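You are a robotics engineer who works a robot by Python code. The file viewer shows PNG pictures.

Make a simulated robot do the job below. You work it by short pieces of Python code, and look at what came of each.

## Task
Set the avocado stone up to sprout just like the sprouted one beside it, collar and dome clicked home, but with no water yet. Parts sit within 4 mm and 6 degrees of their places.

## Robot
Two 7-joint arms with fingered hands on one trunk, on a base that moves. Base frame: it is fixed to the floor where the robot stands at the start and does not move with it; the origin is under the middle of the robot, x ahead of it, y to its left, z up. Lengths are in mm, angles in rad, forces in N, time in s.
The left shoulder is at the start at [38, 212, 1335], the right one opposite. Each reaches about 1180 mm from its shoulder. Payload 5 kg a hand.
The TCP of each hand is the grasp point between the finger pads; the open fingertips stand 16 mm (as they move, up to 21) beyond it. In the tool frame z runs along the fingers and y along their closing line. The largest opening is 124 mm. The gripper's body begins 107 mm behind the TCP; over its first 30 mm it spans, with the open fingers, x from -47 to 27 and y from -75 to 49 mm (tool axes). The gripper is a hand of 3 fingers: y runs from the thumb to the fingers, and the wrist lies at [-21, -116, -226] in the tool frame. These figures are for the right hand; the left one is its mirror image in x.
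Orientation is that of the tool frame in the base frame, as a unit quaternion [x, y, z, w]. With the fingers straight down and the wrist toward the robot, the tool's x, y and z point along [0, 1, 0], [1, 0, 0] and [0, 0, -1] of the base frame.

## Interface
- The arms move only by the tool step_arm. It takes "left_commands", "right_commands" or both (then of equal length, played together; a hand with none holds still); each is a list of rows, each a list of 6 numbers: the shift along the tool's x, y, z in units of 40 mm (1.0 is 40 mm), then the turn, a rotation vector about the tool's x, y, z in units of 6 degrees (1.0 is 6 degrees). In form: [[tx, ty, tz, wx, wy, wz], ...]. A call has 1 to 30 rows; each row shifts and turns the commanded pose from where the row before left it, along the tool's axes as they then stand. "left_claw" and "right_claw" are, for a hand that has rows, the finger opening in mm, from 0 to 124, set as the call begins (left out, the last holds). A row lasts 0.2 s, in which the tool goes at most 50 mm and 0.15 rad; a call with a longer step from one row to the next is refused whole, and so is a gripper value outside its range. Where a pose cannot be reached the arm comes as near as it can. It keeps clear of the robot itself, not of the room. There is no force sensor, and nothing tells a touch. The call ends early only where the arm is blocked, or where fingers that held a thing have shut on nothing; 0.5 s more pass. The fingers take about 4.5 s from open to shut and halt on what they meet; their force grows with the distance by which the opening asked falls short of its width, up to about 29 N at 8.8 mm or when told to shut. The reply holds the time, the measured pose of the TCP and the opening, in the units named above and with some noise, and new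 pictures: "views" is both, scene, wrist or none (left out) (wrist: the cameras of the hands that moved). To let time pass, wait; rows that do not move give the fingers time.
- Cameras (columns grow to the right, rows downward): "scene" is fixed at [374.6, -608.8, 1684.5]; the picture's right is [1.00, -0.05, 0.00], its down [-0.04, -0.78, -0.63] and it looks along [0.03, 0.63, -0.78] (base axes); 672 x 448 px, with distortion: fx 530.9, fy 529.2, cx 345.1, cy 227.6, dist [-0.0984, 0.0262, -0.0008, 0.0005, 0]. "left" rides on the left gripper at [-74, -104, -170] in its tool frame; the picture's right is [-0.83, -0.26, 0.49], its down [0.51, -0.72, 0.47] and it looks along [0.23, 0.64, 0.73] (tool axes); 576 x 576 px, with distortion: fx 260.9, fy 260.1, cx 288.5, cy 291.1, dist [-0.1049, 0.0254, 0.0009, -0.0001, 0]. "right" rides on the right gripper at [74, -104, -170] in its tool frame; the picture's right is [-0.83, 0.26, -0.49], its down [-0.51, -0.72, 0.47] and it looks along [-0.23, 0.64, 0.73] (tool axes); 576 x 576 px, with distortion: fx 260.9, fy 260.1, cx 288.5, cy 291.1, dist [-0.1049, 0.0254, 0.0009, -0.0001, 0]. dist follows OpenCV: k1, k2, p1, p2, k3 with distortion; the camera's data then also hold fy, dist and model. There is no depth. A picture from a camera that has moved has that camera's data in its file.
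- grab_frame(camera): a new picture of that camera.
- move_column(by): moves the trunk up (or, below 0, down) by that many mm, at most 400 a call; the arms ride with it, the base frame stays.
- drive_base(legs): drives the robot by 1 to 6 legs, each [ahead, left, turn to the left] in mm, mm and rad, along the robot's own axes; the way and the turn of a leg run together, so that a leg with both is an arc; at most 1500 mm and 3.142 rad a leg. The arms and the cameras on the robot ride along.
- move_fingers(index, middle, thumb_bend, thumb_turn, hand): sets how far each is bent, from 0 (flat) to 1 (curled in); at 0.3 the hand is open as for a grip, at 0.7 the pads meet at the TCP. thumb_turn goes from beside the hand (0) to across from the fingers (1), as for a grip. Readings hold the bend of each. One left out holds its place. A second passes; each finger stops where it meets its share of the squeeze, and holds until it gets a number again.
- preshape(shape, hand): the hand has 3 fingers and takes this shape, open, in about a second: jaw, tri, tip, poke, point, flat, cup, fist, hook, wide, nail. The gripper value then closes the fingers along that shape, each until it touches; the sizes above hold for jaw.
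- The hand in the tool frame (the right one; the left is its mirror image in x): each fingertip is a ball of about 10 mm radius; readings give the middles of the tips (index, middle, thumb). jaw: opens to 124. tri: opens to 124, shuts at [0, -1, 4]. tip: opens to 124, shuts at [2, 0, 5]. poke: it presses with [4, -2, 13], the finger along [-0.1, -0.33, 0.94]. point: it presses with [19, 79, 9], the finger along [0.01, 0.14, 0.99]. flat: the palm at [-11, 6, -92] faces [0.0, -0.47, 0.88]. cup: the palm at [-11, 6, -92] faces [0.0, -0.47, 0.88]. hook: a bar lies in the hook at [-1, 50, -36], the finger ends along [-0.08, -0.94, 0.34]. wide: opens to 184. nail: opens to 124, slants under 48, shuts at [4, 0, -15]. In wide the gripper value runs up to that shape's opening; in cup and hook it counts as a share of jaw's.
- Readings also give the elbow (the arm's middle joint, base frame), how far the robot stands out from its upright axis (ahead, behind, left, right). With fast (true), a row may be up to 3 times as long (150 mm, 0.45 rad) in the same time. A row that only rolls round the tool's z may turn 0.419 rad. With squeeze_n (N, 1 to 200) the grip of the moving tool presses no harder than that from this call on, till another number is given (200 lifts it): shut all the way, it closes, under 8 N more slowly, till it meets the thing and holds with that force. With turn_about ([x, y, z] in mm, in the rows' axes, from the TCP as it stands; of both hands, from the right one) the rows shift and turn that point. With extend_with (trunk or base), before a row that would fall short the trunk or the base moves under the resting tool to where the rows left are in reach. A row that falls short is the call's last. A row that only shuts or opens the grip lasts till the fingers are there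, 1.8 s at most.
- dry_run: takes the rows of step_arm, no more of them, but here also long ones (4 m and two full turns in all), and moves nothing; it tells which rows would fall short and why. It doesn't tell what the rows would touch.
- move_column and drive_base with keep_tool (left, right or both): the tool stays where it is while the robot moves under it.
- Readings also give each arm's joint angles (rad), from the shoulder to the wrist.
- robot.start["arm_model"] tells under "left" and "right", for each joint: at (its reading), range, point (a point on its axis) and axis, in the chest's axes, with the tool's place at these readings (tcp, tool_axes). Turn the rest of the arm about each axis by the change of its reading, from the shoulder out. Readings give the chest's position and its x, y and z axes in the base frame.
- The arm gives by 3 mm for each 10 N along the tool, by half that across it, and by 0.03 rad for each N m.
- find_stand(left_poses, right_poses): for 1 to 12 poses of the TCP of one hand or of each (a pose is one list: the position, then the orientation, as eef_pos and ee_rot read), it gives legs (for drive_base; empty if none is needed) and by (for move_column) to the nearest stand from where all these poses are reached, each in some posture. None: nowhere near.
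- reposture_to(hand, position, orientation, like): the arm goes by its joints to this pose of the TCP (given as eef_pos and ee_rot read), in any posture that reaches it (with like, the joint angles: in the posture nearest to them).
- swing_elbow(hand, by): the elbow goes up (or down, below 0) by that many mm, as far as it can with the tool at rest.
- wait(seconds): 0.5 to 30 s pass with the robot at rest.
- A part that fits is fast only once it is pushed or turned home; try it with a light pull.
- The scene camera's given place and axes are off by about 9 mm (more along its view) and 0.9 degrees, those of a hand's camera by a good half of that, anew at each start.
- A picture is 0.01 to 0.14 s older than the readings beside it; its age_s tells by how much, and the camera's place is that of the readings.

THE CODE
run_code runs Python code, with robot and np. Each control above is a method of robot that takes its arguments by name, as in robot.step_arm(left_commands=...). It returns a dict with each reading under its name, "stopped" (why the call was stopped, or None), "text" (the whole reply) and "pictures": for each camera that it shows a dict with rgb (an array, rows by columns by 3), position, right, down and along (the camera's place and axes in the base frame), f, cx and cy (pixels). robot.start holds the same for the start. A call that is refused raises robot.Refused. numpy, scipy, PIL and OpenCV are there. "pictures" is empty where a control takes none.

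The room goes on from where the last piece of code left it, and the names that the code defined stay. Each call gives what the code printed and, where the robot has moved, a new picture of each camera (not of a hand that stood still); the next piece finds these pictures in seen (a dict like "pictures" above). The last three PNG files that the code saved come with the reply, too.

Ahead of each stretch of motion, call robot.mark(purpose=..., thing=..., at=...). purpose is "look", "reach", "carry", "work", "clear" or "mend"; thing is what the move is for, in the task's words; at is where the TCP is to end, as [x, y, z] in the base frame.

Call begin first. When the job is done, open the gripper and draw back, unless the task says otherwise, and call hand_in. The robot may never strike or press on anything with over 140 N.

Request:
begin()

```text
The code runs in /workdir/runs/start0.
time: 0.0
left_eef_pos: [524.2, 295.9, 1014.5]
left_ee_rot: [0.707, 0.707, 0.0, 0.001]
left_width: 123.8
left_shape: jaw
left_bend: [0.3, 0.3, 0.3, 0.97]
left_fingertips: [[-8.5, 71.4, 3.6], [16.5, 71.5, 5.4], [0.8, -72.0, 2.5]]
left_joint angles: [0.429, 0.3, 0.159, 2.414, 0.361, -1.916, 0.127]
left_elbow: [139.5, 359.5, 892.0]
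right_eef_pos: [728.8, -228.4, 1055.5]
right_ee_rot: [0.707, 0.707, 0.0, 0.0]
right_width: 123.7
right_shape: jaw
right_bend: [0.3, 0.3, 0.3, 0.97]
right_fingertips: [[9.2, 71.3, 3.9], [-15.7, 72.3, 4.5], [-0.4, -72.5, 2.0]]
right_joint angles: [0.899, 0.482, -0.309, 1.944, 0.452, -1.737, 0.44]
right_elbow: [313.6, -421.8, 1003.1]
trunk travel left (down, up): [-520.0, 44.0]
robot x, y, heading: [-2.5, 1.8, -0.0]
stands out: [824.0, 260.0, 434.0, 512.0]
chest position: [19.9, 0.8, 1341.6]
chest axes: [[0.9599, 0.0, -0.2803], [0.0, 1.0, 0.0], [0.2803, 0.0, 0.9599]]
at 0 s; pictures: scene, right, left
```

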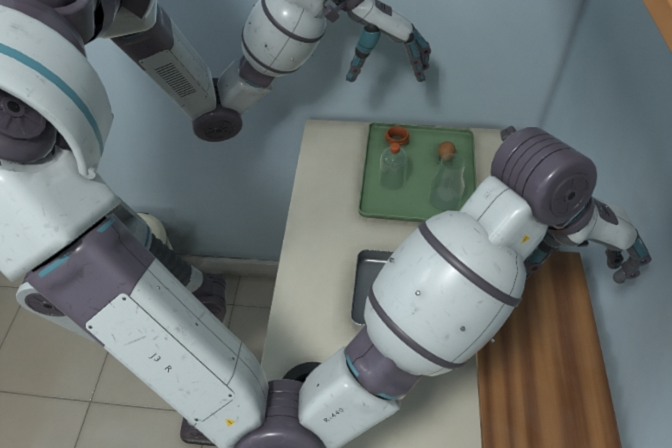

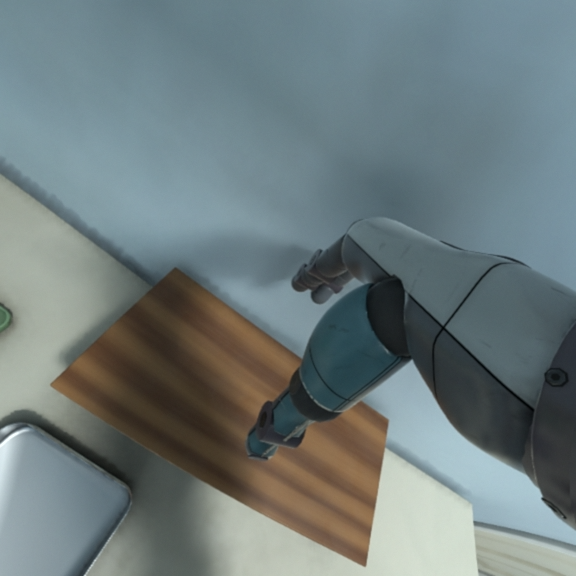

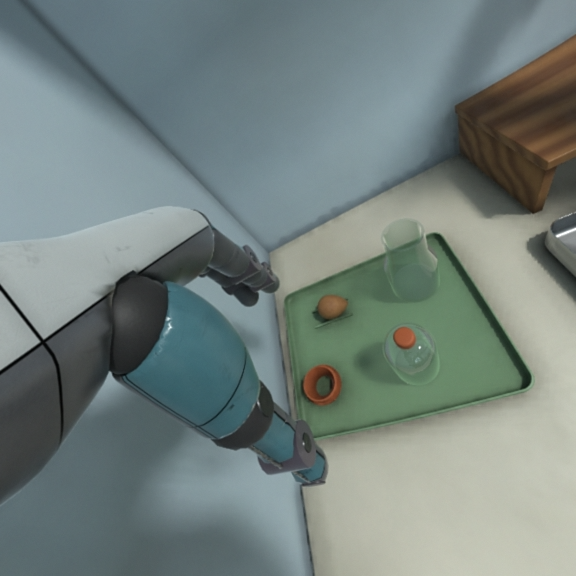

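```python
from PIL import Image
import cv2, json
S=robot.start
print(S.keys())
for k,v in S['pictures'].items():
    print(k,{a:(b if a!='rgb' else b.shape) for a,b in v.items()})
print(S['arm_model'])
def crop(p,x0,y0,x1,y1,s,name):
    im=Image.fromarray(p['rgb'] if isinstance(p,dict) else p).crop((x0,y0,x1,y1))
    im=im.resize((int((x1-x0)*s),int((y1-y0)*s)),Image.BICUBIC); im.save(name)
crop(S['pictures']['scene'],340,100,520,240,6,'a.png')
crop(S['pictures']['left'],270,200,550,450,4,'b.png')
crop(S['pictures']['scene'],220,200,672,448,2.5,'c.png')
```

```text
dict_keys(['stopped', 'text', 'time', 'left_eef_pos', 'left_ee_rot', 'left_width', 'left_shape', 'left_bend', 'left_fingertips', 'left_joint angles', 'left_elbow', 'right_eef_pos', 'right_ee_rot', 'right_width', 'right_shape', 'right_bend', 'right_fingertips', 'right_joint angles', 'right_elbow', 'trunk travel left (down, up)', 'robot x, y, heading', 'stands out', 'chest position', 'chest axes', 'pictures', 'arm_model'])
scene {'position': array([ 374.6, -608.8, 1684.5]), 'right': array([ 0.9988, -0.0484,  0.    ]), 'down': array([-0.0376, -0.7765, -0.629 ]), 'along': array([ 0.0305,  0.6282, -0.7774]), 'f': 530.9, 'cx': 345.1, 'cy': 227.6, 'fy': 529.2, 'dist': array([-0.0984,  0.0262, -0.0008,  0.0005,  0.    ]), 'model': 'radial', 'age_s': 0.082, 'rgb': (448, 672, 3)}
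right {'position': array([ 625.9, -154.2, 1225.5]), 'right': array([ 0.2611, -0.8314,  0.4905]), 'down': array([-0.7218, -0.5056, -0.4727]), 'along': array([ 0.641 , -0.2307, -0.7321]), 'f': 260.9, 'cx': 288.5, 'cy': 291.1, 'fy': 260.1, 'dist': array([-1.049e-01,  2.540e-02,  9.000e-04, -1.000e-04,  0.000e+00]), 'model': 'radial', 'age_s': 0.032, 'rgb': (576, 576, 3)}
left {'position': array([ 422.1,  223.6, 1184.5]), 'right': array([-0.2633, -0.8289, -0.4935]), 'down': array([-0.7207,  0.5091, -0.4705]), 'along': array([ 0.6413,  0.2318, -0.7314]), 'f': 260.9, 'cx': 288.5, 'cy': 291.1, 'fy': 260.1, 'dist': array([-1.049e-01,  2.540e-02,  9.000e-04, -1.000e-04,  0.000e+00]), 'model': 'radial', 'age_s': 0.029, 'rgb': (576, 576, 3)}
{'left': {'at': [0.42935, 0.29967, 0.15952, 2.41449, 0.36059, -1.9162, 0.12758], 'range': [[-1.15192, 2.96706], [-0.40143, 2.56563], [-2.56563, 2.56563], [0.03491, 2.51327], [-2.86234, 2.86234], [-2.00713, 2.00713], [-3.00197, 3.00197]], 'point': [[20.0, 127.9, 0.0], [20.0, 211.7, 0.0], [77.1, 254.1, -124.7], [241.8, 358.4, -399.3], [315.3, 352.6, -273.6], [401.4, 316.7, 11.9], [445.5, 316.7, -21.0]], 'axis': [[0.0, -1.0, 0.0], [0.9093, 0.0, 0.4162], [-0.3977, -0.2953, 0.8687], [0.2658, -0.9433, -0.1989], [-0.2867, 0.1197, -0.9505], [-0.0761, -0.9919, -0.1019], [-0.8015, 0.0, 0.598]], 'slides': [False, False, False, False, False, False, False], 'tcp': [575.8, 295.4, -172.2], 'tool_axes': [[0.0, 1.0, 0.0], [0.9599, 0.0, 0.2802], [0.2802, 0.0, -0.9599]]}, 'right': {'at': [0.8985, 0.48119, -0.30857, 1.94412, 0.45274, -1.73643, 0.43947], 'range': [[-1.15192, 2.96706], [-0.40143, 2.56563], [-2.56563, 2.56563], [0.03491, 2.51327], [-2.86234, 2.86234], [-2.00713, 2.00713], [-3.00197, 3.00197]], 'point': [[20.0, -128.0, 0.0], [20.0, -211.7, 0.0], [119.5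, -278.2, -79.2], [377.0, -423.5, -240.5], [466.2, -376.2, -135.3], [586.9, -250.2, 109.1], [631.0, -250.2, 76.2]], 'axis': [[0.0, -1.0, 0.0], [-0.6228, 0.0, -0.7824], [0.6935, -0.4629, -0.5521], [-0.1559, -0.8446, 0.5123], [0.4019, 0.4195, 0.8139], [0.2545, -0.9051, 0.3408], [0.8012, 0.0, -0.5983]], 'slides': [False, False, False, False, False, False, False], 'tcp': [761.2, -228.9, -75.0], 'tool_axes': [[0.0002, 1.0, 0.0002], [0.9601, -0.0002, 0.2798], [0.2798, 0.0001, -0.9601]]}}
at 0 s; pictures: a.png, b.png, c.png
```

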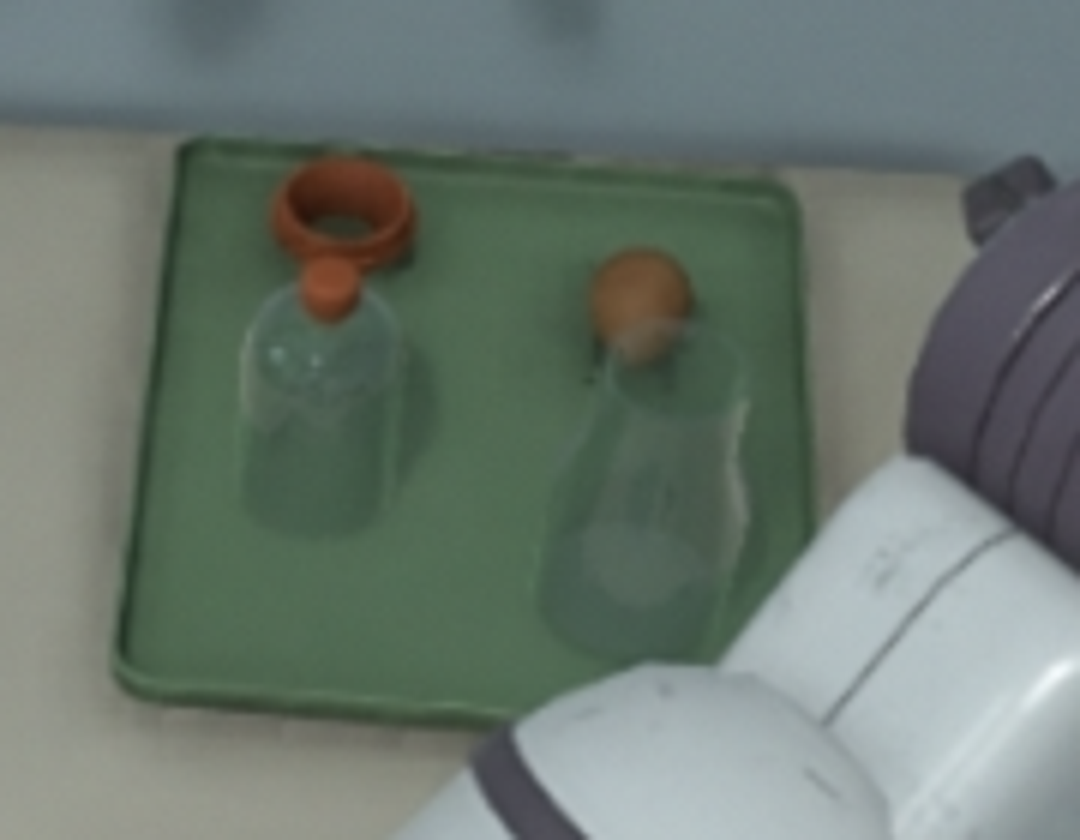

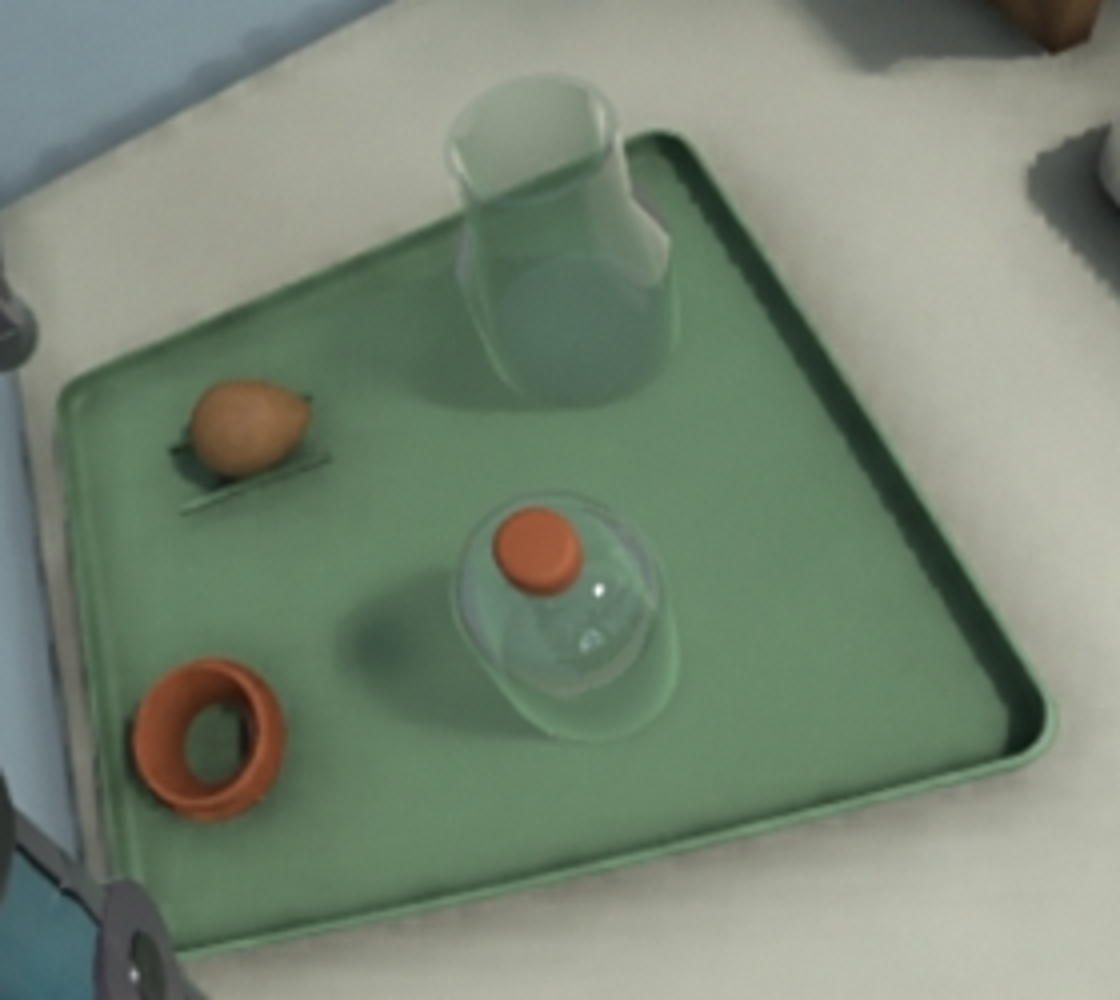

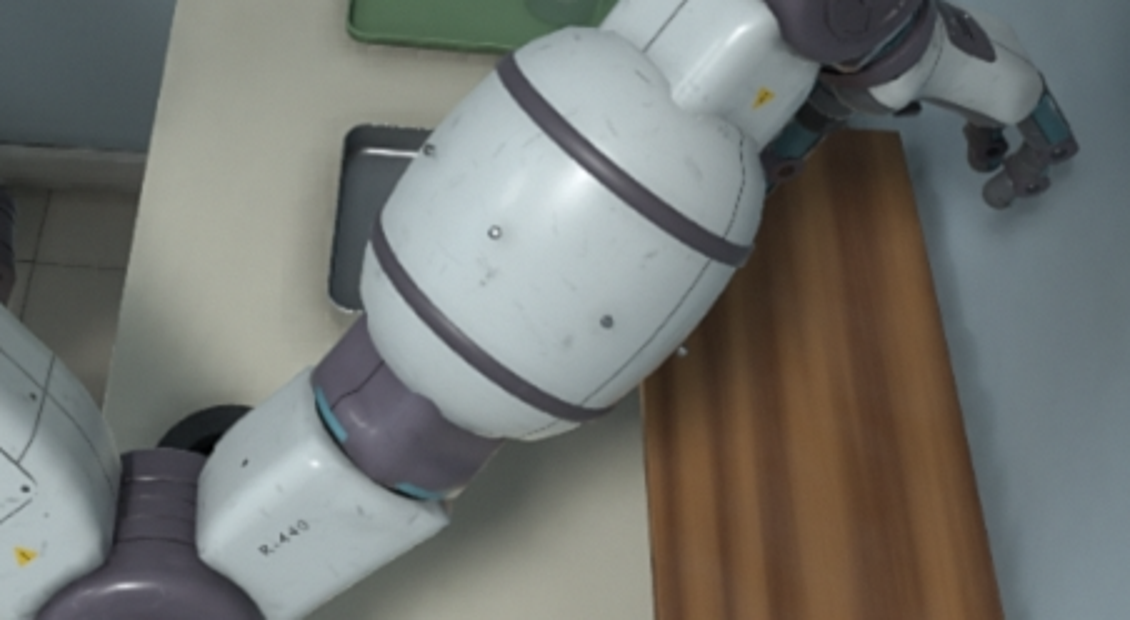

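```python
from scipy.spatial.transform import Rotation as Rot
from scipy.optimize import least_squares
np.set_printoptions(precision=2,suppress=True,linewidth=150)
def KD(p): return np.array([[p['f'],0,p['cx']],[0,p['fy'],p['cy']],[0,0,1.]]),np.array(p['dist'],float)
def Rc(p):
    M=np.array([p['right'],p['down'],p['along']],float); u,s,vt=np.linalg.svd(M); return u@vt
def ray(p,uv):
    K,D=KD(p)
    n=cv2.undistortPointsIter(np.array([[uv]],float),K,D,None,None,(cv2.TERM_CRITERIA_COUNT|cv2.TERM_CRITERIA_EPS,100,1e-9))[0,0] if hasattr(cv2,'undistortPointsIter') else cv2.undistortPoints(np.array([[uv]],float),K,D)[0,0]
    d=Rc(p).T@np.array([n[0],n[1],1.]); return np.array(p['position'],float),d/np.linalg.norm(d)
def proj(p,X):
    X=np.atleast_2d(np.array(X,float)); c=(X-p['position'])@Rc(p).T
    x=c[:,0]/c[:,2]; y=c[:,1]/c[:,2]; k1,k2,p1,p2,k3=p['dist']; r2=x*x+y*y
    f=1+k1*r2+k2*r2*r2+k3*r2**3
    xd=x*f+2*p1*x*y+p2*(r2+2*x*x); yd=y*f+p1*(r2+2*y*y)+2*p2*x*y
    return np.stack([p['f']*xd+p['cx'],p['fy']*yd+p['cy']],1)
def onz(p,uv,z):
    o,d=ray(p,uv); return o+d*(z-o[2])/d[2]
def tri(obs):
    A=np.zeros((3,3));b=np.zeros(3); rs=[ray(p,uv) for p,uv in obs]
    for o,d in rs:
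        M=np.eye(3)-np.outer(d,d);A+=M;b+=M@o
    X=np.linalg.solve(A,b)
    return X,[round(float(np.linalg.norm(np.cross(X-o,d))),1) for o,d in rs]
sc0,l0,r0=[S['pictures'][k] for k in('scene','left','right')]
A=lambda x,y:(340+x/6-.5,100+y/6-.5); B=lambda x,y:(270+x/4-.5,200+y/4-.5)
for n,a,b in [('knob top',A(330,280),B(535,547)),('collar top',A(344,200),B(203,735)),('stone',A(641,298),B(243,427)),('vase rim',A(678,368),B(531,140)),('tray NL',A(118,685),B(1050,745)),('tray FR',A(795,183),B(62,390))]:
    print(n,*tri([(sc0,a),(l0,b)]))
print('shelf corner',tri([(l0,(455,107)),(r0,(177,267)),(sc0,(579,252))]))
print('shelf corner2',tri([(l0,(545,168)),(r0,(51,384))]))
```

```text
knob top [517.41 211.28 934.1 ] [0.0, 0.0]
collar top [538.54 326.51 869.25] [1.6, 1.6]
stone [645.09 275.54 857.41] [4.9, 4.9]
vase rim [624.31 151.44 940.98] [4.4, 4.4]
tray NL [441.5  119.89 828.19] [1.7, 1.7]
tray FR [718.79 344.44 849.07] [8.2, 8.2]
shelf corner (array([831.69, -76.21, 907.  ]), [8.3, 15.2, 13.6])
shelf corner2 (array([646.54, -57.62, 878.1 ]), [4.6, 4.6])
at 0 s; pictures: none, as the robot has not moved
```

```python
def ortho(p,z,xr=(200,950),yr=(-800,450),s=0.6):
    xs=np.arange(xr[1],xr[0],-1/s); ys=np.arange(yr[1],yr[0],-1/s)
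    X,Y=np.meshgrid(xs,ys,indexing='ij'); P=np.stack([X.ravel(),Y.ravel(),np.full(X.size,z)],1)
    uv=proj(p,P).reshape(X.shape+(2,)).astype(np.float32)
    c=(P-p['position'])@Rc(p).T; bad=((c[:,2]<1)|(np.hypot(c[:,0],c[:,1])>2*c[:,2])).reshape(X.shape); uv[bad]=-10
    return cv2.remap(p['rgb'],uv[...,0],uv[...,1],cv2.INTER_CUBIC)
Image.fromarray(np.vstack([ortho(p,830) for p in (sc0,l0,r0)])).save('a.png')
crop(sc0,250,320,370,420,8,'b.png')
crop(r0,0,380,250,576,4,'c.png')
print(onz(sc0,(305,380),830),onz(sc0,(360,255),840),onz(sc0,(355,320),840))
```

```text
[ 324.19 -247.37  830.  ] [433.58   2.85 840.  ] [ 415.09 -141.38  840.  ]
at 0 s; pictures: a.png, b.png, c.png
```

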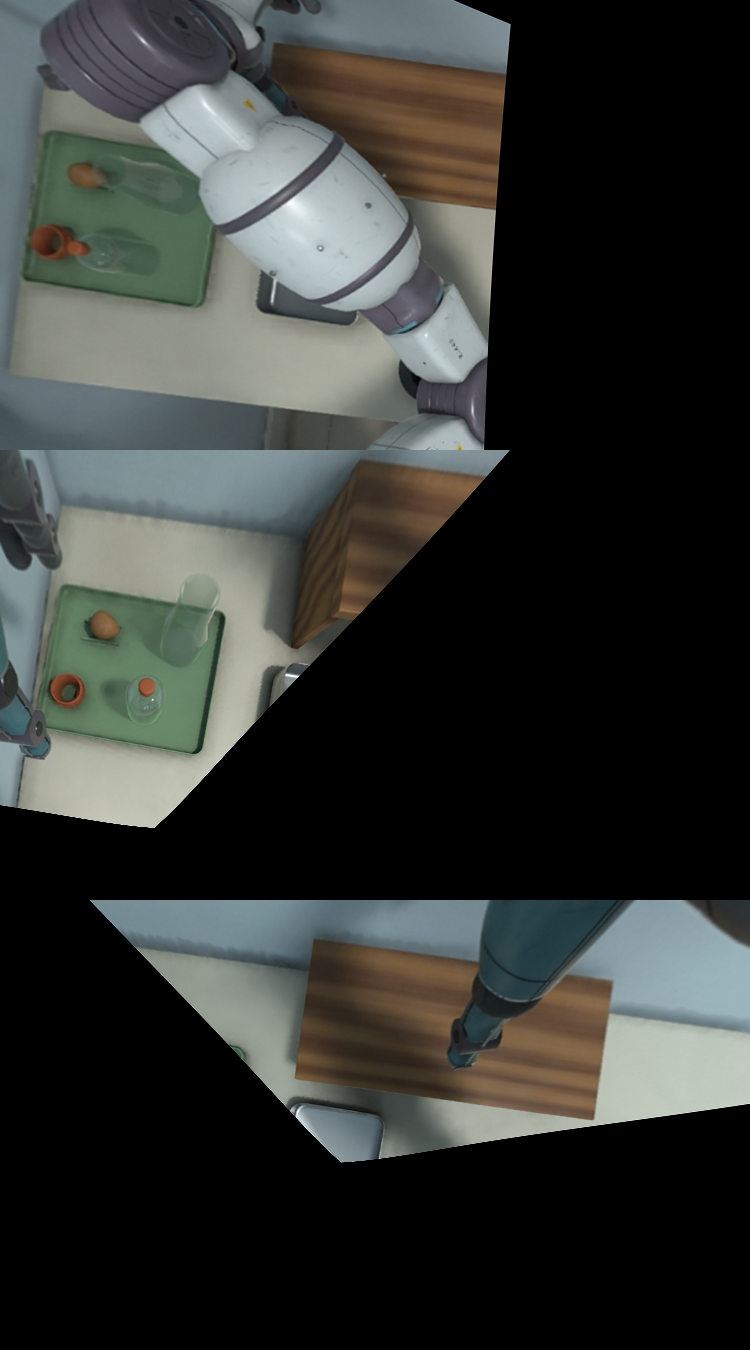

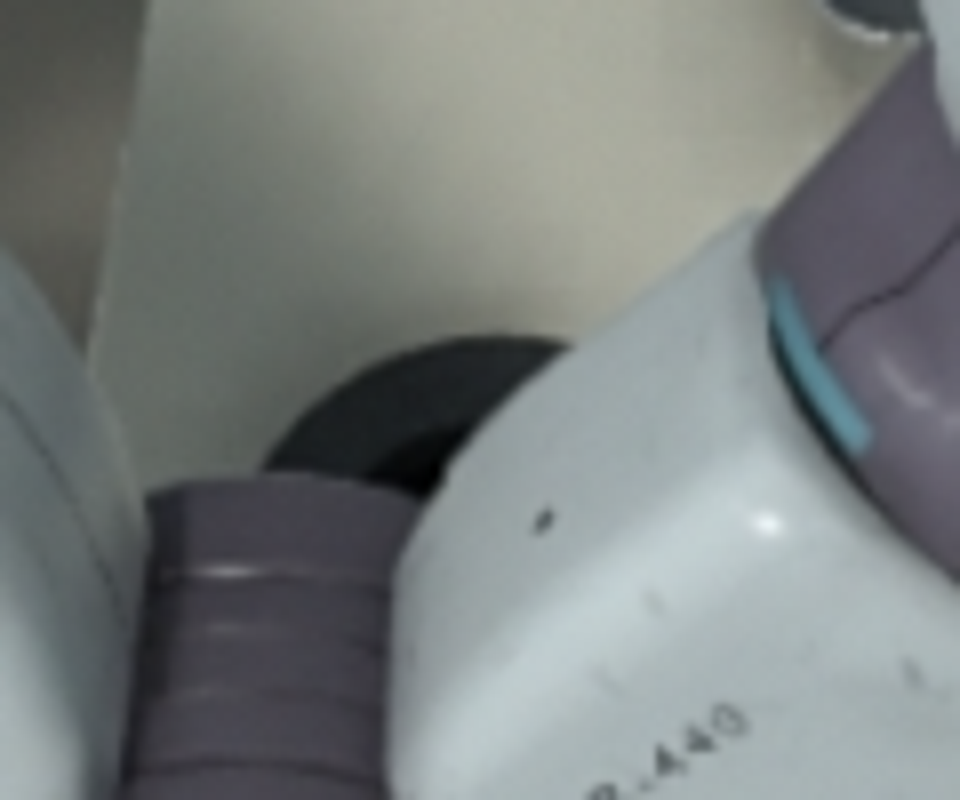

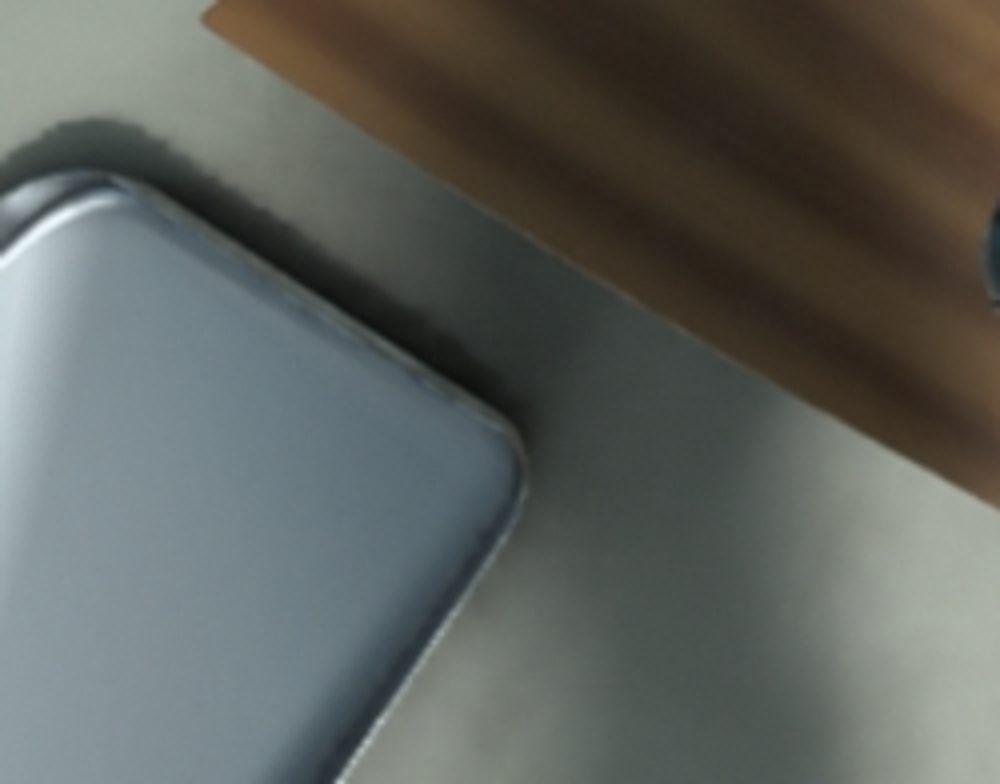

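```python
from scipy.spatial.transform import Slerp
cmd={h:(np.array(S[h+'_eef_pos'],float),Rot.from_quat(S[h+'_ee_rot'])) for h in('left','right')}
R0=Rot.from_quat([0.70711,0.70711,0,0])
def yaw(a): return Rot.from_euler('z',a,degrees=True)
def mkposes(p,R,wps,step=35,rstep=0.12):
    out=[]
    for w in wps:
        q,Q=np.array(w[0],float),w[1]; st=w[2] if len(w)>2 else step
        n=int(max(1,np.ceil(np.linalg.norm(q-p)/st-1e-6),np.ceil((R.inv()*Q).magnitude()/rstep)))
        rv=(R.inv()*Q).as_rotvec()
        for i in range(1,n+1): out.append((p+(q-p)*i/n,R*Rot.from_rotvec(rv*i/n)))
        p,R=q,Q
    return out
def torows(p,R,poses):
    rows=[]
    for q,Q in poses:
        rows.append([float(v) for v in np.r_[R.inv().apply(q-p)/40,np.degrees((R.inv()*Q).as_rotvec())/6]]); p,R=q,Q
    return rows
def dry(h,wps,**k):
    ps=mkposes(*cmd[h],wps,**k); r=robot.dry_run(**{h+'_commands':torows(*cmd[h],ps)}); print(len(ps),r['text']); return r
def show(r,h):
    print('t',r['time'],'stopped',r['stopped'])
    for k in('eef_pos','ee_rot','width','bend','fingertips','joint angles','elbow'): print(' ',k,r[h+'_'+k])
    print('  err',np.array(r[h+'_eef_pos'])-cmd[h][0],np.degrees((Rot.from_quat(r[h+'_ee_rot'])*cmd[h][1].inv()).as_rotvec()),'chest',r['chest position'])
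last=S
def play(h,ps,claw=None,views=None,**kw):
    global last
    a={h+'_commands':torows(*cmd[h],ps)}
    if claw is not None: a[h+'_claw']=claw
    if views: a['views']=views
    r=robot.step_arm(**a,**kw); cmd[h]=ps[-1]; last=r; show(r,h)
    if r['stopped']: print(r['text'])
    return r
def go(h,wps,claw=None,views=None,step=35,hold=0,**kw):
    ps=mkposes(*cmd[h],wps,step); ps+= [ps[-1]]*hold
    return play(h,ps,claw,views,**kw)
r=dry('right',[([690,-290,1120],yaw(10)*R0),([500,-500,1120],yaw(55)*R0)])
o,d=ray(sc0,(660,20)); print([o+d*t for t in (400,600,800)])
print('wall',[onz(sc0,uv,830) for uv in[(306,120),(365,122),(500,129)]],[onz(l0,uv,830) for uv in[(272,252),(300,490),(313,570),(455,157)]])
```

```text
12 every row is in reach
right fingertips at the last pose, as now bent (base frame): [[533.0, -437.0, 1116.0], [555.0, -450.0, 1115.0], [459.0, -559.0, 1118.0]]
[array([ 588.34, -314.6 , 1517.88]), array([ 695.21, -167.5 , 1434.57]), array([ 802.08,  -20.4 , 1351.26])]
wall [array([327.53, 431.83, 830.  ]), array([473.71, 416.81, 830.  ]), array([805.34, 376.95, 830.  ])] [array([854.08, 340.57, 830.  ]), array([436.22, 412.57, 830.  ]), array([358.77, 421.6 , 830.  ]), array([799.08, -46.89, 830.  ])]
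at 0 s; pictures: scene
```

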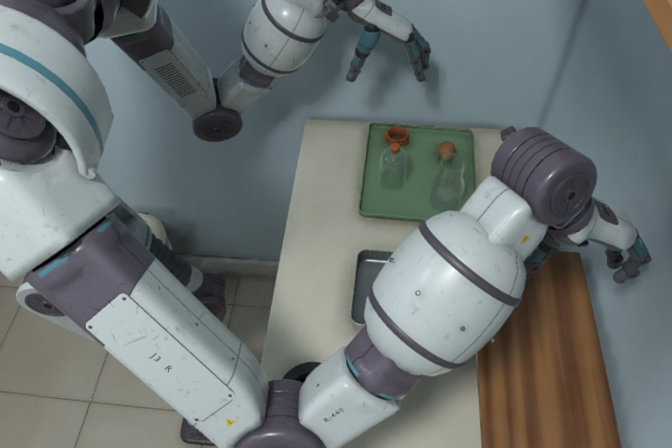

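```python
robot.mark(purpose='look',thing='the sprouted avocado stone',at=[500,-500,1110])
r=go('right',[([680,-280,1090],yaw(10)*R0),([500,-500,1110],yaw(55)*R0)])
```

```text
t 3.5 stopped None
  eef_pos [499.0, -499.4, 1111.1]
  ee_rot [0.301, 0.954, 0.002, 0.0]
  width 123.8
  bend [0.3, 0.3, 0.3, 0.97]
  fingertips [[9.2, 71.3, 3.9], [-15.7, 72.3, 4.5], [-0.4, -72.5, 2.0]]
  joint angles [0.326, 0.995, 0.452, 1.963, 1.599, -1.707, -0.653]
  elbow [81.9, -622.4, 1089.9]
  err [-1.   0.6  1.1] [ 0.22 -0.07 -0.02] chest [18.5, -0.4, 1342.5]
at 4 s; pictures: scene, right
```

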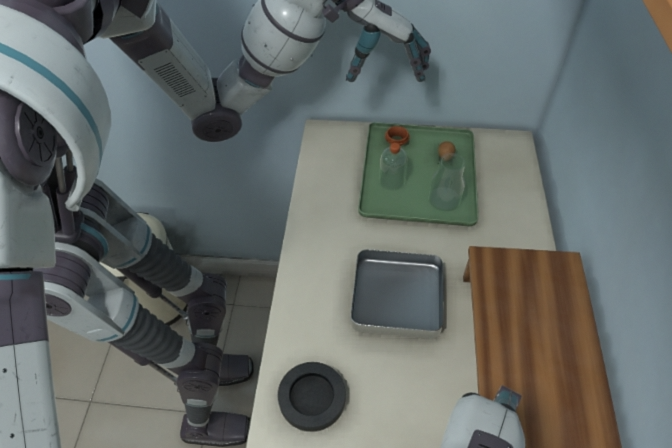

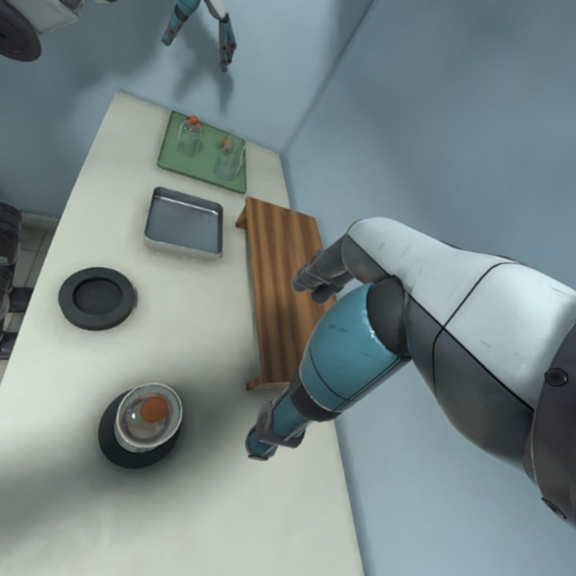

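```python
sc1,r1=seen['scene'],seen['right']
def avg(cam,n=8):
    fr=[robot.grab_frame(camera=cam)['pictures'][cam] for i in range(n)]
    p=dict(fr[-1]); p['rgb']=np.mean([f['rgb'].astype(float) for f in fr],0).round().astype(np.uint8)
    for k in('position','right','down','along'): p[k]=np.mean([f[k] for f in fr],0)
    return p
sc1=avg('scene');r1=avg('right');l1=avg('left')
print(r1['position'],l1['position'])
crop(r1,80,365,200,485,8,'a.png')
crop(r1,40,90,270,340,4,'b.png')
crop(sc1,260,340,380,448,8,'c.png')
print(onz(r1,(140,428),840),onz(r1,(97,296),840),onz(sc1,(312,393),840),tri([(r1,(97,296)),(sc1,(312,393))]))
```

```text
[ 379.  -543.3 1279.4] [ 422.   223.5 1184.6]
[ 399.46 -522.07  840.  ] [ 346.35 -315.17  840.  ] [ 336.19 -274.89  840.  ] (array([ 321.69, -145.56,  513.13]), [0.4, 0.4])
at 4 s; pictures: a.png, b.png, c.png
```

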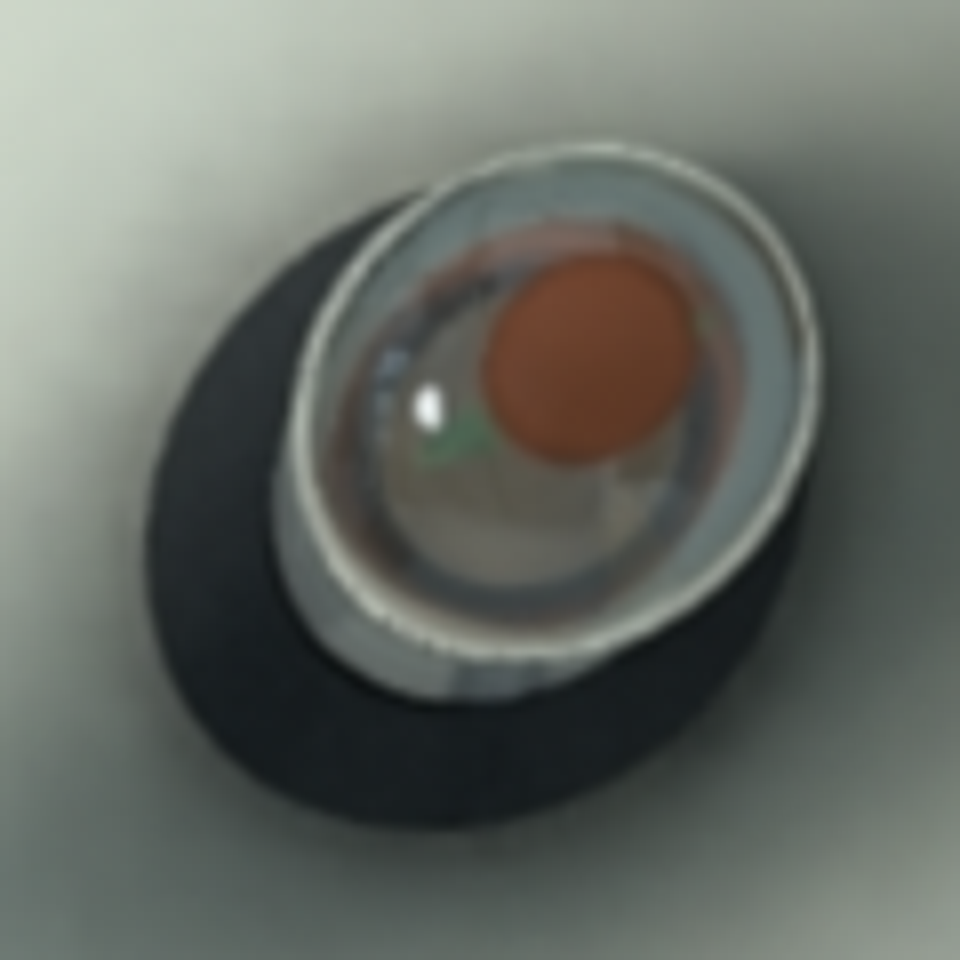

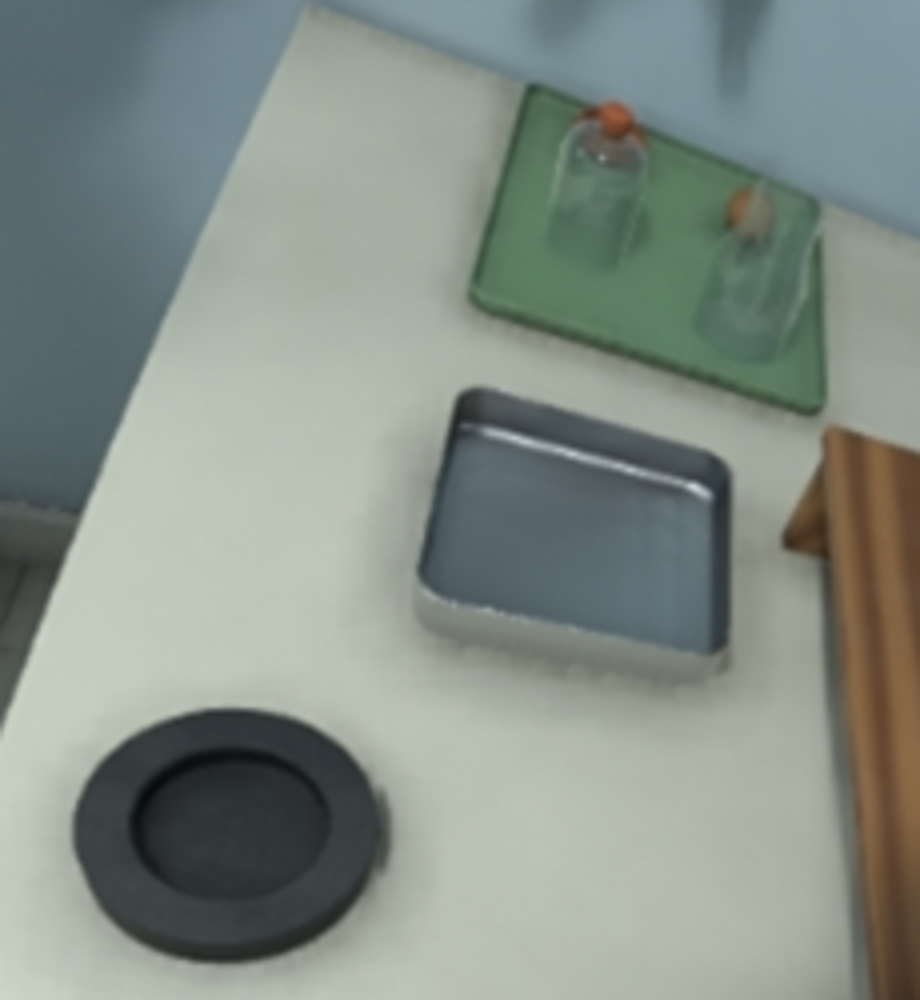

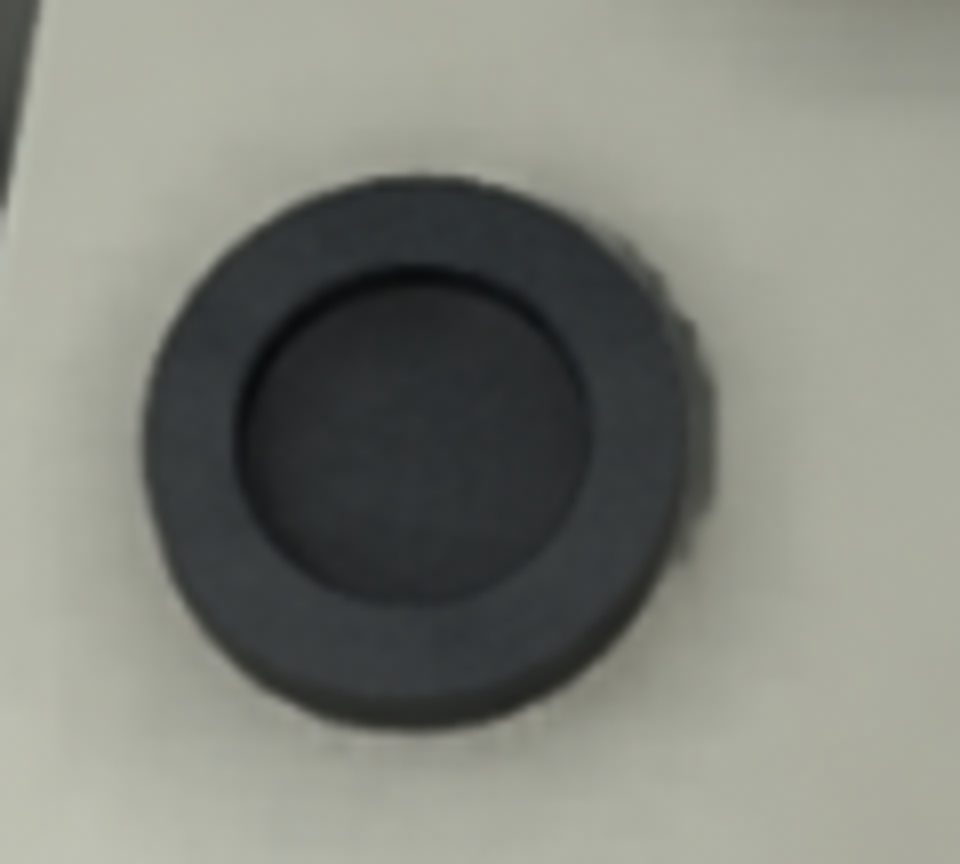

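```python
from PIL import ImageDraw
def montage(items,name,r=14,s=8,cols=5,gam=0.8):
    W=(2*r+1)*s; rows=(len(items)+cols-1)//cols
    M=Image.new('RGB',(cols*(W+4),rows*(W+4)))
    for i,(lab,p,uv) in enumerate(items):
        u,v=int(round(uv[0])),int(round(uv[1]))
        a=np.array(Image.fromarray(p['rgb']).crop((u-r,v-r,u+r+1,v+r+1))).astype(float)
        a=((a-a.min())/(a.max()-a.min()+1e-6))**gam*255
        im=Image.fromarray(a.astype(np.uint8)).resize((W,W),Image.BICUBIC); d=ImageDraw.Draw(im)
        cx,cy=(uv[0]-u+r+.5)*s,(uv[1]-v+r+.5)*s
        d.line([cx-6,cy,cx+6,cy],fill=(255,0,0));d.line([cx,cy-6,cx,cy+6],fill=(255,0,0))
        d.text((2,2),f'{lab} {uv[0]:.1f},{uv[1]:.1f}',fill=(255,255,0))
        M.paste(im,((i%cols)*(W+4),(i//cols)*(W+4)))
    M.save(name)
V={'sc0':sc0,'sc1':sc1,'l1':l1,'r0':r0,'r1':r1}
obs=[('tFL','sc1',(306,120)),('tFL','r1',(118,91)),('tBL','sc1',(533,130)),('tBL','l1',(272,252)),('tBL','r1',(280,153)),
('sBL','sc1',(579,252)),('sBL','l1',(455,107)),('sBL','r0',(177,267)),('sBL','r1',(315,217)),
('sFL','sc1',(469,247)),('sFL','l1',(545,168)),('sFL','r0',(51,384)),('sFL','r1',(247,197)),
('sFR','r0',(366,567)),('sFR','r1',(262,383)),('foot','sc1',(463,280)),('foot','l1',(534,212)),('foot','r1',(236,226)),('sBR','r0',(388,420)),
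('knob','sc1',(394.5,147.5)),('knob','l1',(404,337.5)),('knob','r1',(193.5,119.5)),('stone','sc1',(446.3,149.2)),('stone','l1',(330.3,306.3)),('stone','r1',(227,142))]
montage([(a+' '+b,V[b],c) for a,b,c in obs],'a.png')
def tips(r,h): return np.array(r[h+'_eef_pos'])+Rot.from_quat(r[h+'_ee_rot']).apply(r[h+'_fingertips'])
R1=last
it=[]
for vn,rr,h in[('sc1',R1,'left'),('r1',R1,'left'),('l1',R1,'left'),('sc0',S,'right'),('r1',R1,'right')]:
    for j,uv in enumerate(proj(V[vn],tips(rr,h))): it.append((f'{vn} {h} {j}',V[vn],uv))
montage(it,'b.png',r=22,s=6,cols=3)
print(R1['left_eef_pos'],R1['left_ee_rot'],R1['robot x, y, heading'])
```

```text
[524.2, 295.7, 1014.6] [0.707, 0.707, 0.0, 0.001] [-2.5, 1.8, -0.0]
at 4 s; pictures: a.png, b.png
```

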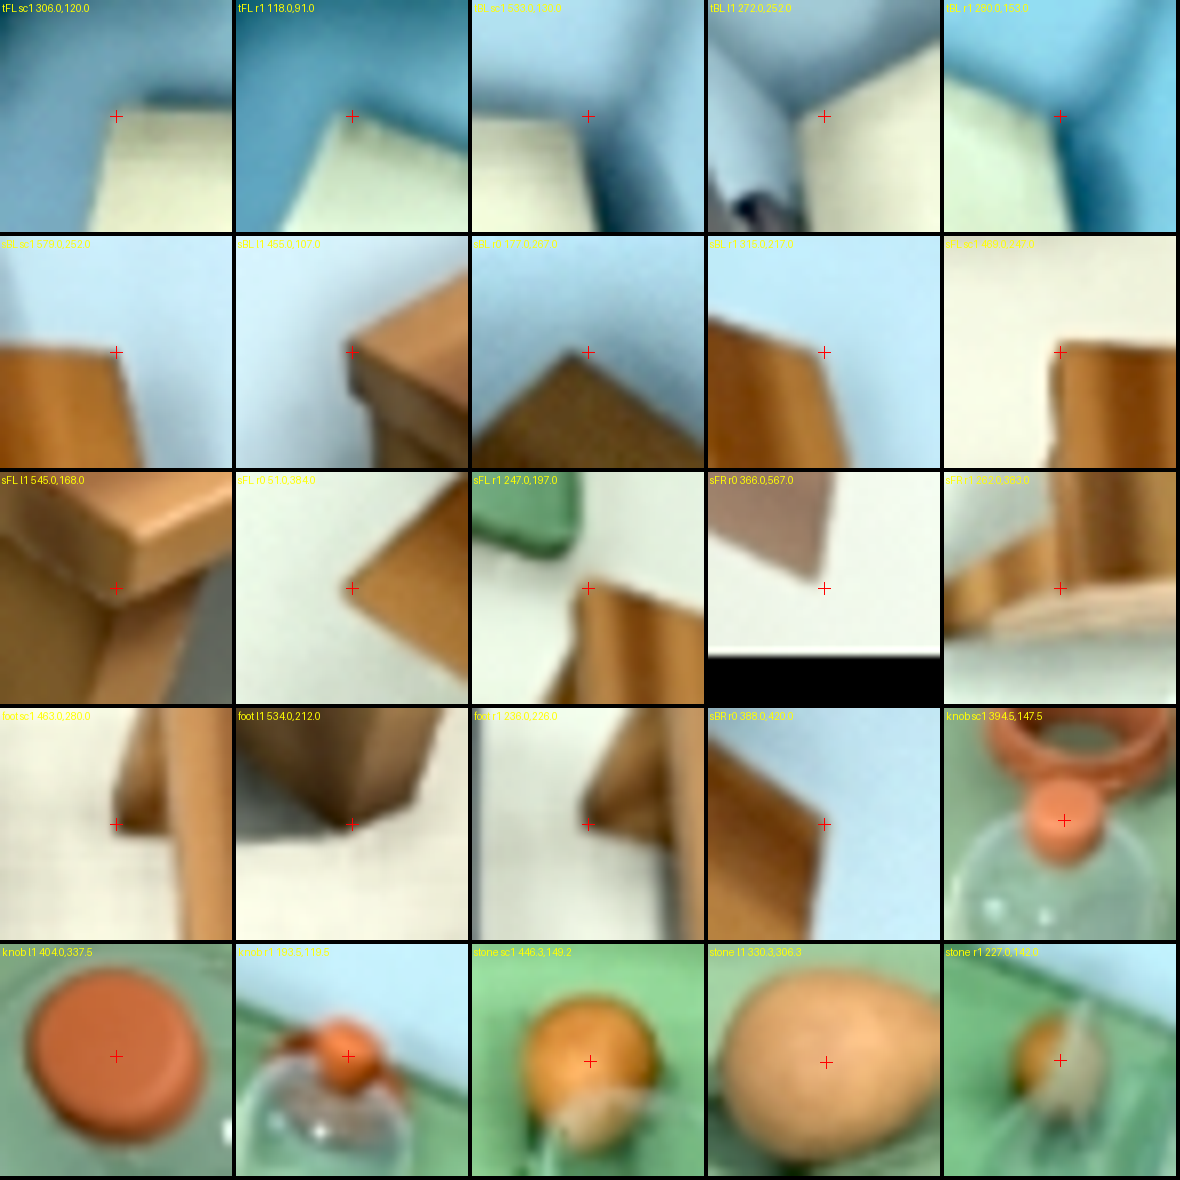

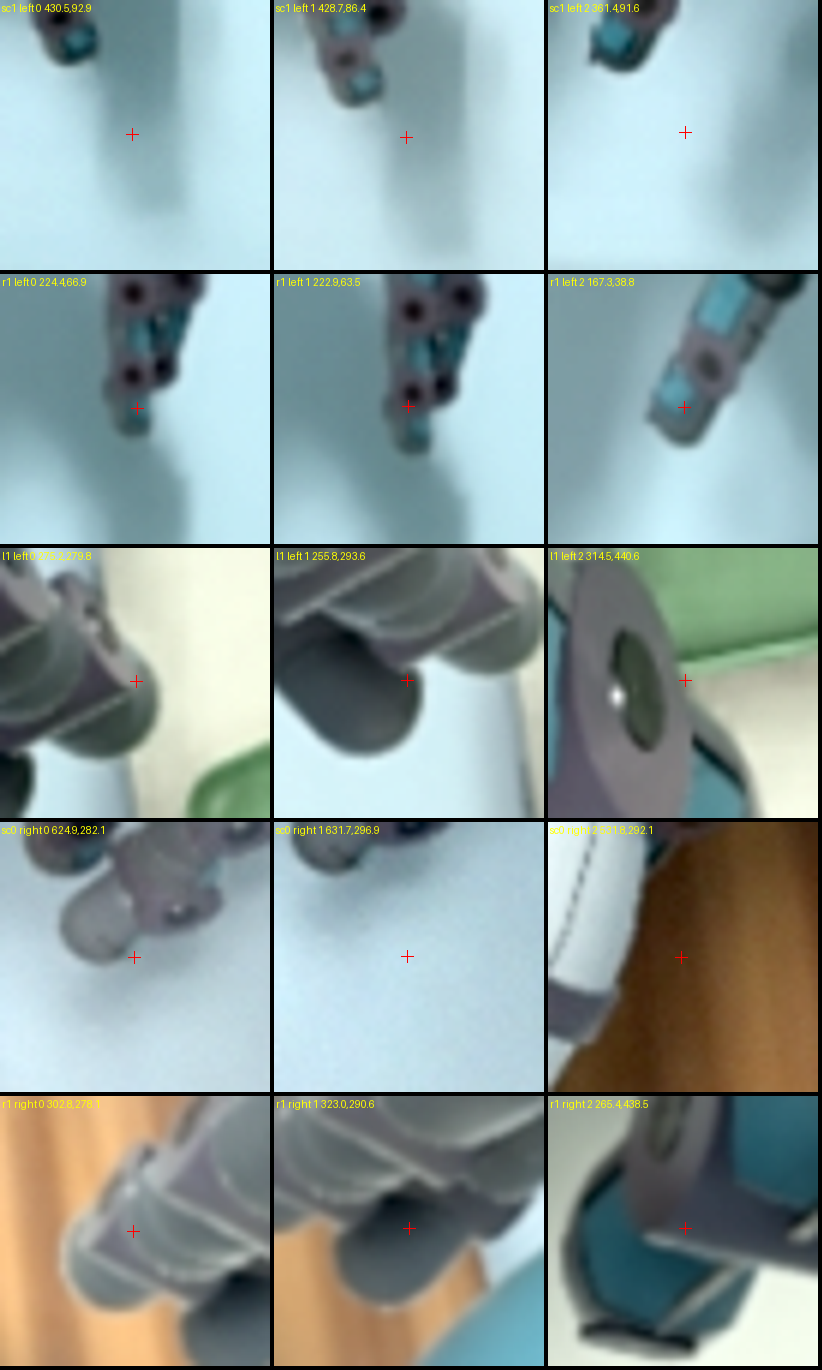

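```python
OBS=[('tFL','sc1',(305.6,118.9)),('tFL','r1',(116.5,89.8)),('tBL','sc1',(531.2,130.9)),('tBL','l1',(268.8,252.7)),('tBL','r1',(278.2,153.6)),
('sBL','sc1',(579.1,251.6)),('sBL','l1',(454.1,105.8)),('sBL','r0',(175,266.6)),('sBL','r1',(314.1,217.2)),
('sFL','sc1',(469,245.5)),('sFL','l1',(547.5,162)),('sFL','r0',(49.3,384.7)),('sFL','r1',(246.9,195.6)),
('sFR','r0',(365.6,566.7)),('sFR','r1',(264.2,382.7),1.5),('tfo','sc1',(462.8,277),1),('tfo','l1',(533.1,213)),('tfo','r1',(235.3,223),1),
('tfi','sc1',(462.8,281)),('tfi','l1',(541.6,209.3)),('tfi','r1',(235.4,226.5)),
('knob','sc1',(394.5,147.6)),('knob','l1',(404,337.9)),('knob','r1',(193.5,119.9)),('Stone','sc1',(446.3,149.2)),('Stone','l1',(329.8,306.6),1),('Stone','r1',(227,142.3)),
('coast','sc1',(260+413/8-.5,340+434/8-.5)),('coast','r1',(40+231/4-.5,90+821/4-.5),1)]
KN=[(tips(R1,'left')[0],'l1',(269.7,283.3),1),(tips(R1,'left')[1],'l1',(248.6,296.4),1),(tips(R1,'right')[0],'r1',(299.8,282.4),1),(tips(R1,'right')[1],'r1',(319.7,294.6),1),
(tips(S,'right')[1],'sc0',(619.2,276.8),1),(tips(S,'right')[0],'sc0',(612.9,262.3),1),(tips(R1,'left')[0],'sc1',(420.2,77.7),1),(tips(R1,'left')[0],'r1',(223.7,68.6),1)]
CAL={'s':np.zeros(6),'l':np.zeros(6),'r':np.zeros(6)}
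def corr(p,c):
    q=dict(p); M=Rc(p); q['position']=np.array(p['position'])+M.T@c[:3]; M2=Rot.from_rotvec(np.radians(c[3:])).as_matrix()@M
    q['right'],q['down'],q['along']=M2; return q
def C(n): return corr(V[n],CAL[n[0]])
def BA():
    names=sorted({o[0] for o in OBS})
    P0=[tri([(C(o[1]),o[2]) for o in OBS if o[0]==n])[0] for n in names]
    def f(x,pr=False):
        cal={'s':x[:6],'l':x[6:12],'r':x[12:18]}; P=dict(zip(names,x[20:].reshape(-1,3))); cv={n:corr(V[n],cal[n[0]]) for n in V}
        res=[x[:2]/6,x[2:3]/10,x[3:6]/0.9,x[6:9]/3.5,x[9:12]/.5,x[12:15]/3.5,x[15:18]/.5]
        for o in OBS:
            e=proj(cv[o[1]],P[o[0]])[0]-o[2]; res.append(e/(o[3] if len(o)>3 else .5))
            if pr: print(o[:2],e)
        for X,v,uv,s in KN:
            e=proj(cv[v],X)[0]-uv; res.append(e/s)
            if pr: print('tip',v,e)
        for n in names:
            if n[0]=='t': res.append([(P[n][2]-x[18])/.3])
            if n[0]=='s': res.append([(P[n][2]-x[19])/.3])
        res.append([(P['coast'][2]-x[18]-14)/5])
        return np.concatenate(res)
    s=least_squares(f,np.r_[CAL['s'],CAL['l'],CAL['r'],820,900,np.ravel(P0)],loss='soft_l1'); x=s.x; f(x,True)
    sd=np.sqrt(np.diag(np.linalg.inv(s.jac.T@s.jac)))
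    CAL.update(s=x[:6],l=x[6:12],r=x[12:18]); print(CAL,x[18:20],sd[:20])
    for n,p,e in zip(names,x[20:].reshape(-1,3),sd[20:].reshape(-1,3)): print(n,p,e)
BA()
```

```text
('tFL', 'sc1') [0.1  0.09]
('tFL', 'r1') [-0.05 -0.16]
('tBL', 'sc1') [-0.21 -0.11]
('tBL', 'l1') [ 0.   -0.17]
('tBL', 'r1') [0.15 0.02]
('sBL', 'sc1') [0.03 0.07]
('sBL', 'l1') [-0.    0.17]
('sBL', 'r0') [-0.03  0.01]
('sBL', 'r1') [0.08 0.1 ]
('sFL', 'sc1') [ 0.03 -0.15]
('sFL', 'l1') [-0.04 -0.11]
('sFL', 'r0') [0.04 0.03]
('sFL', 'r1') [-0.28  0.04]
('sFR', 'r0') [0.04 0.06]
('sFR', 'r1') [ 1.05 -0.75]
('tfo', 'sc1') [ 0.   -0.83]
('tfo', 'l1') [ 0.02 -0.09]
('tfo', 'r1') [-0.36  0.47]
('tfi', 'sc1') [0.18 0.1 ]
('tfi', 'l1') [-0.07  0.07]
('tfi', 'r1') [-0.38  0.11]
('knob', 'sc1') [0.13 0.29]
('knob', 'l1') [0.02 0.11]
('knob', 'r1') [ 0.21 -0.37]
('Stone', 'sc1') [-0.4  -0.12]
('Stone', 'l1') [-0.2  -0.38]
('Stone', 'r1') [0.2  0.33]
('coast', 'sc1') [-0.1  -0.11]
('coast', 'r1') [0.37 0.61]
tip l1 [ 0.03 -0.79]
tip l1 [0.55 0.76]
tip r1 [-0.09 -0.49]
tip r1 [-0.04 -0.43]
tip sc0 [0.37 0.42]
tip sc0 [0.04 0.46]
tip sc1 [ 0.19 -0.25]
tip r1 [-0.15 -0.26]
{'s': array([ 7.54,  8.31, -3.58,  1.16, -0.54, -0.6 ]), 'l': array([ 5.86, -2.51, 16.78, -0.17,  0.41,  0.1 ]), 'r': array([ 2.21, -4.23, -4.05,  0.14, -0.15,  0.11])} [782.79 880.73] [4.75 3.7  2.53 0.19 0.26 0.2  1.74 1.37 2.68 0.23 0.32 0.15 1.1  1.   1.38 0.11 0.15 0.15 1.89 1.67]
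Stone [678.05 279.99 808.2 ] [2.08 2.33 2.82]
coast [ 344.72 -289.32  797.9 ] [1.7  2.76 5.33]
knob [541.09 208.83 887.08] [1.41 1.25 2.  ]
sBL [856.76 -81.93 880.78] [1.32 1.03 1.69]
sFL [650.28 -53.66 880.72] [1.01 1.28 1.65]
sFR [ 588.57 -497.2   880.71] [1.2  1.85 1.68]
tBL [917.41 361.33 782.77] [2.78 2.58 1.91]
tFL [347.44 437.72 782.78] [2.01 4.25 1.91]
tfi [652.9  -71.53 782.83] [1.23 1.46 1.88]
tfo [654.83 -59.88 782.77] [1.37 1.6  1.9 ]
at 4 s; pictures: none, as the robot has not moved
```

```python
def big(p,x0,y0,x1,y1,s,name,circs=(),pts=(),gam=1.0,grid=10):
    a=np.array(Image.fromarray(p['rgb']).crop((x0,y0,x1,y1))).astype(float)
    lo,hi=np.percentile(a,0.2),np.percentile(a,99.9); a=np.clip((a-lo)/(hi-lo),0,1)**gam*255
    im=Image.fromarray(a.astype(np.uint8)).resize((int((x1-x0)*s),int((y1-y0)*s)),Image.BICUBIC); d=ImageDraw.Draw(im)
    T=lambda uv:((uv[0]-x0+.5)*s,(uv[1]-y0+.5)*s)
    if grid:
        for u in range((x0//grid+1)*grid,x1,grid): x=T((u,0))[0]; d.line([x,0,x,8],fill='yellow'); d.text((x+2,8),str(u),fill='yellow')
        for v in range((y0//grid+1)*grid,y1,grid): y=T((0,v))[1]; d.line([0,y,8,y],fill='yellow'); d.text((10,y-5),str(v),fill='yellow')
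    for c in circs:
        for uv in proj(p,circ(*c)): x,y=T(uv); d.ellipse([x-1,y-1,x+1,y+1],fill=(255,0,255))
    for X in pts:
        x,y=T(proj(p,X)[0]); d.line([x-5,y,x+5,y],fill='cyan'); d.line([x,y-5,x,y+5],fill='cyan')
    if name: im.save(name)
    return im
def circ(c,r,R=None,n=40):
    t=np.linspace(0,2*np.pi,n,endpoint=False); P=np.stack([r*np.cos(t),r*np.sin(t),0*t],1)
    return np.array(c)+(P if R is None else R.apply(P))
big(l1,370,210,450,310,10,'a.png'); big(sc1,370,118,475,218,10,'b.png'); big(l1,295,285,450,412,7,'c.png')
```

```text
at 4 s; pictures: a.png, b.png, c.png
```

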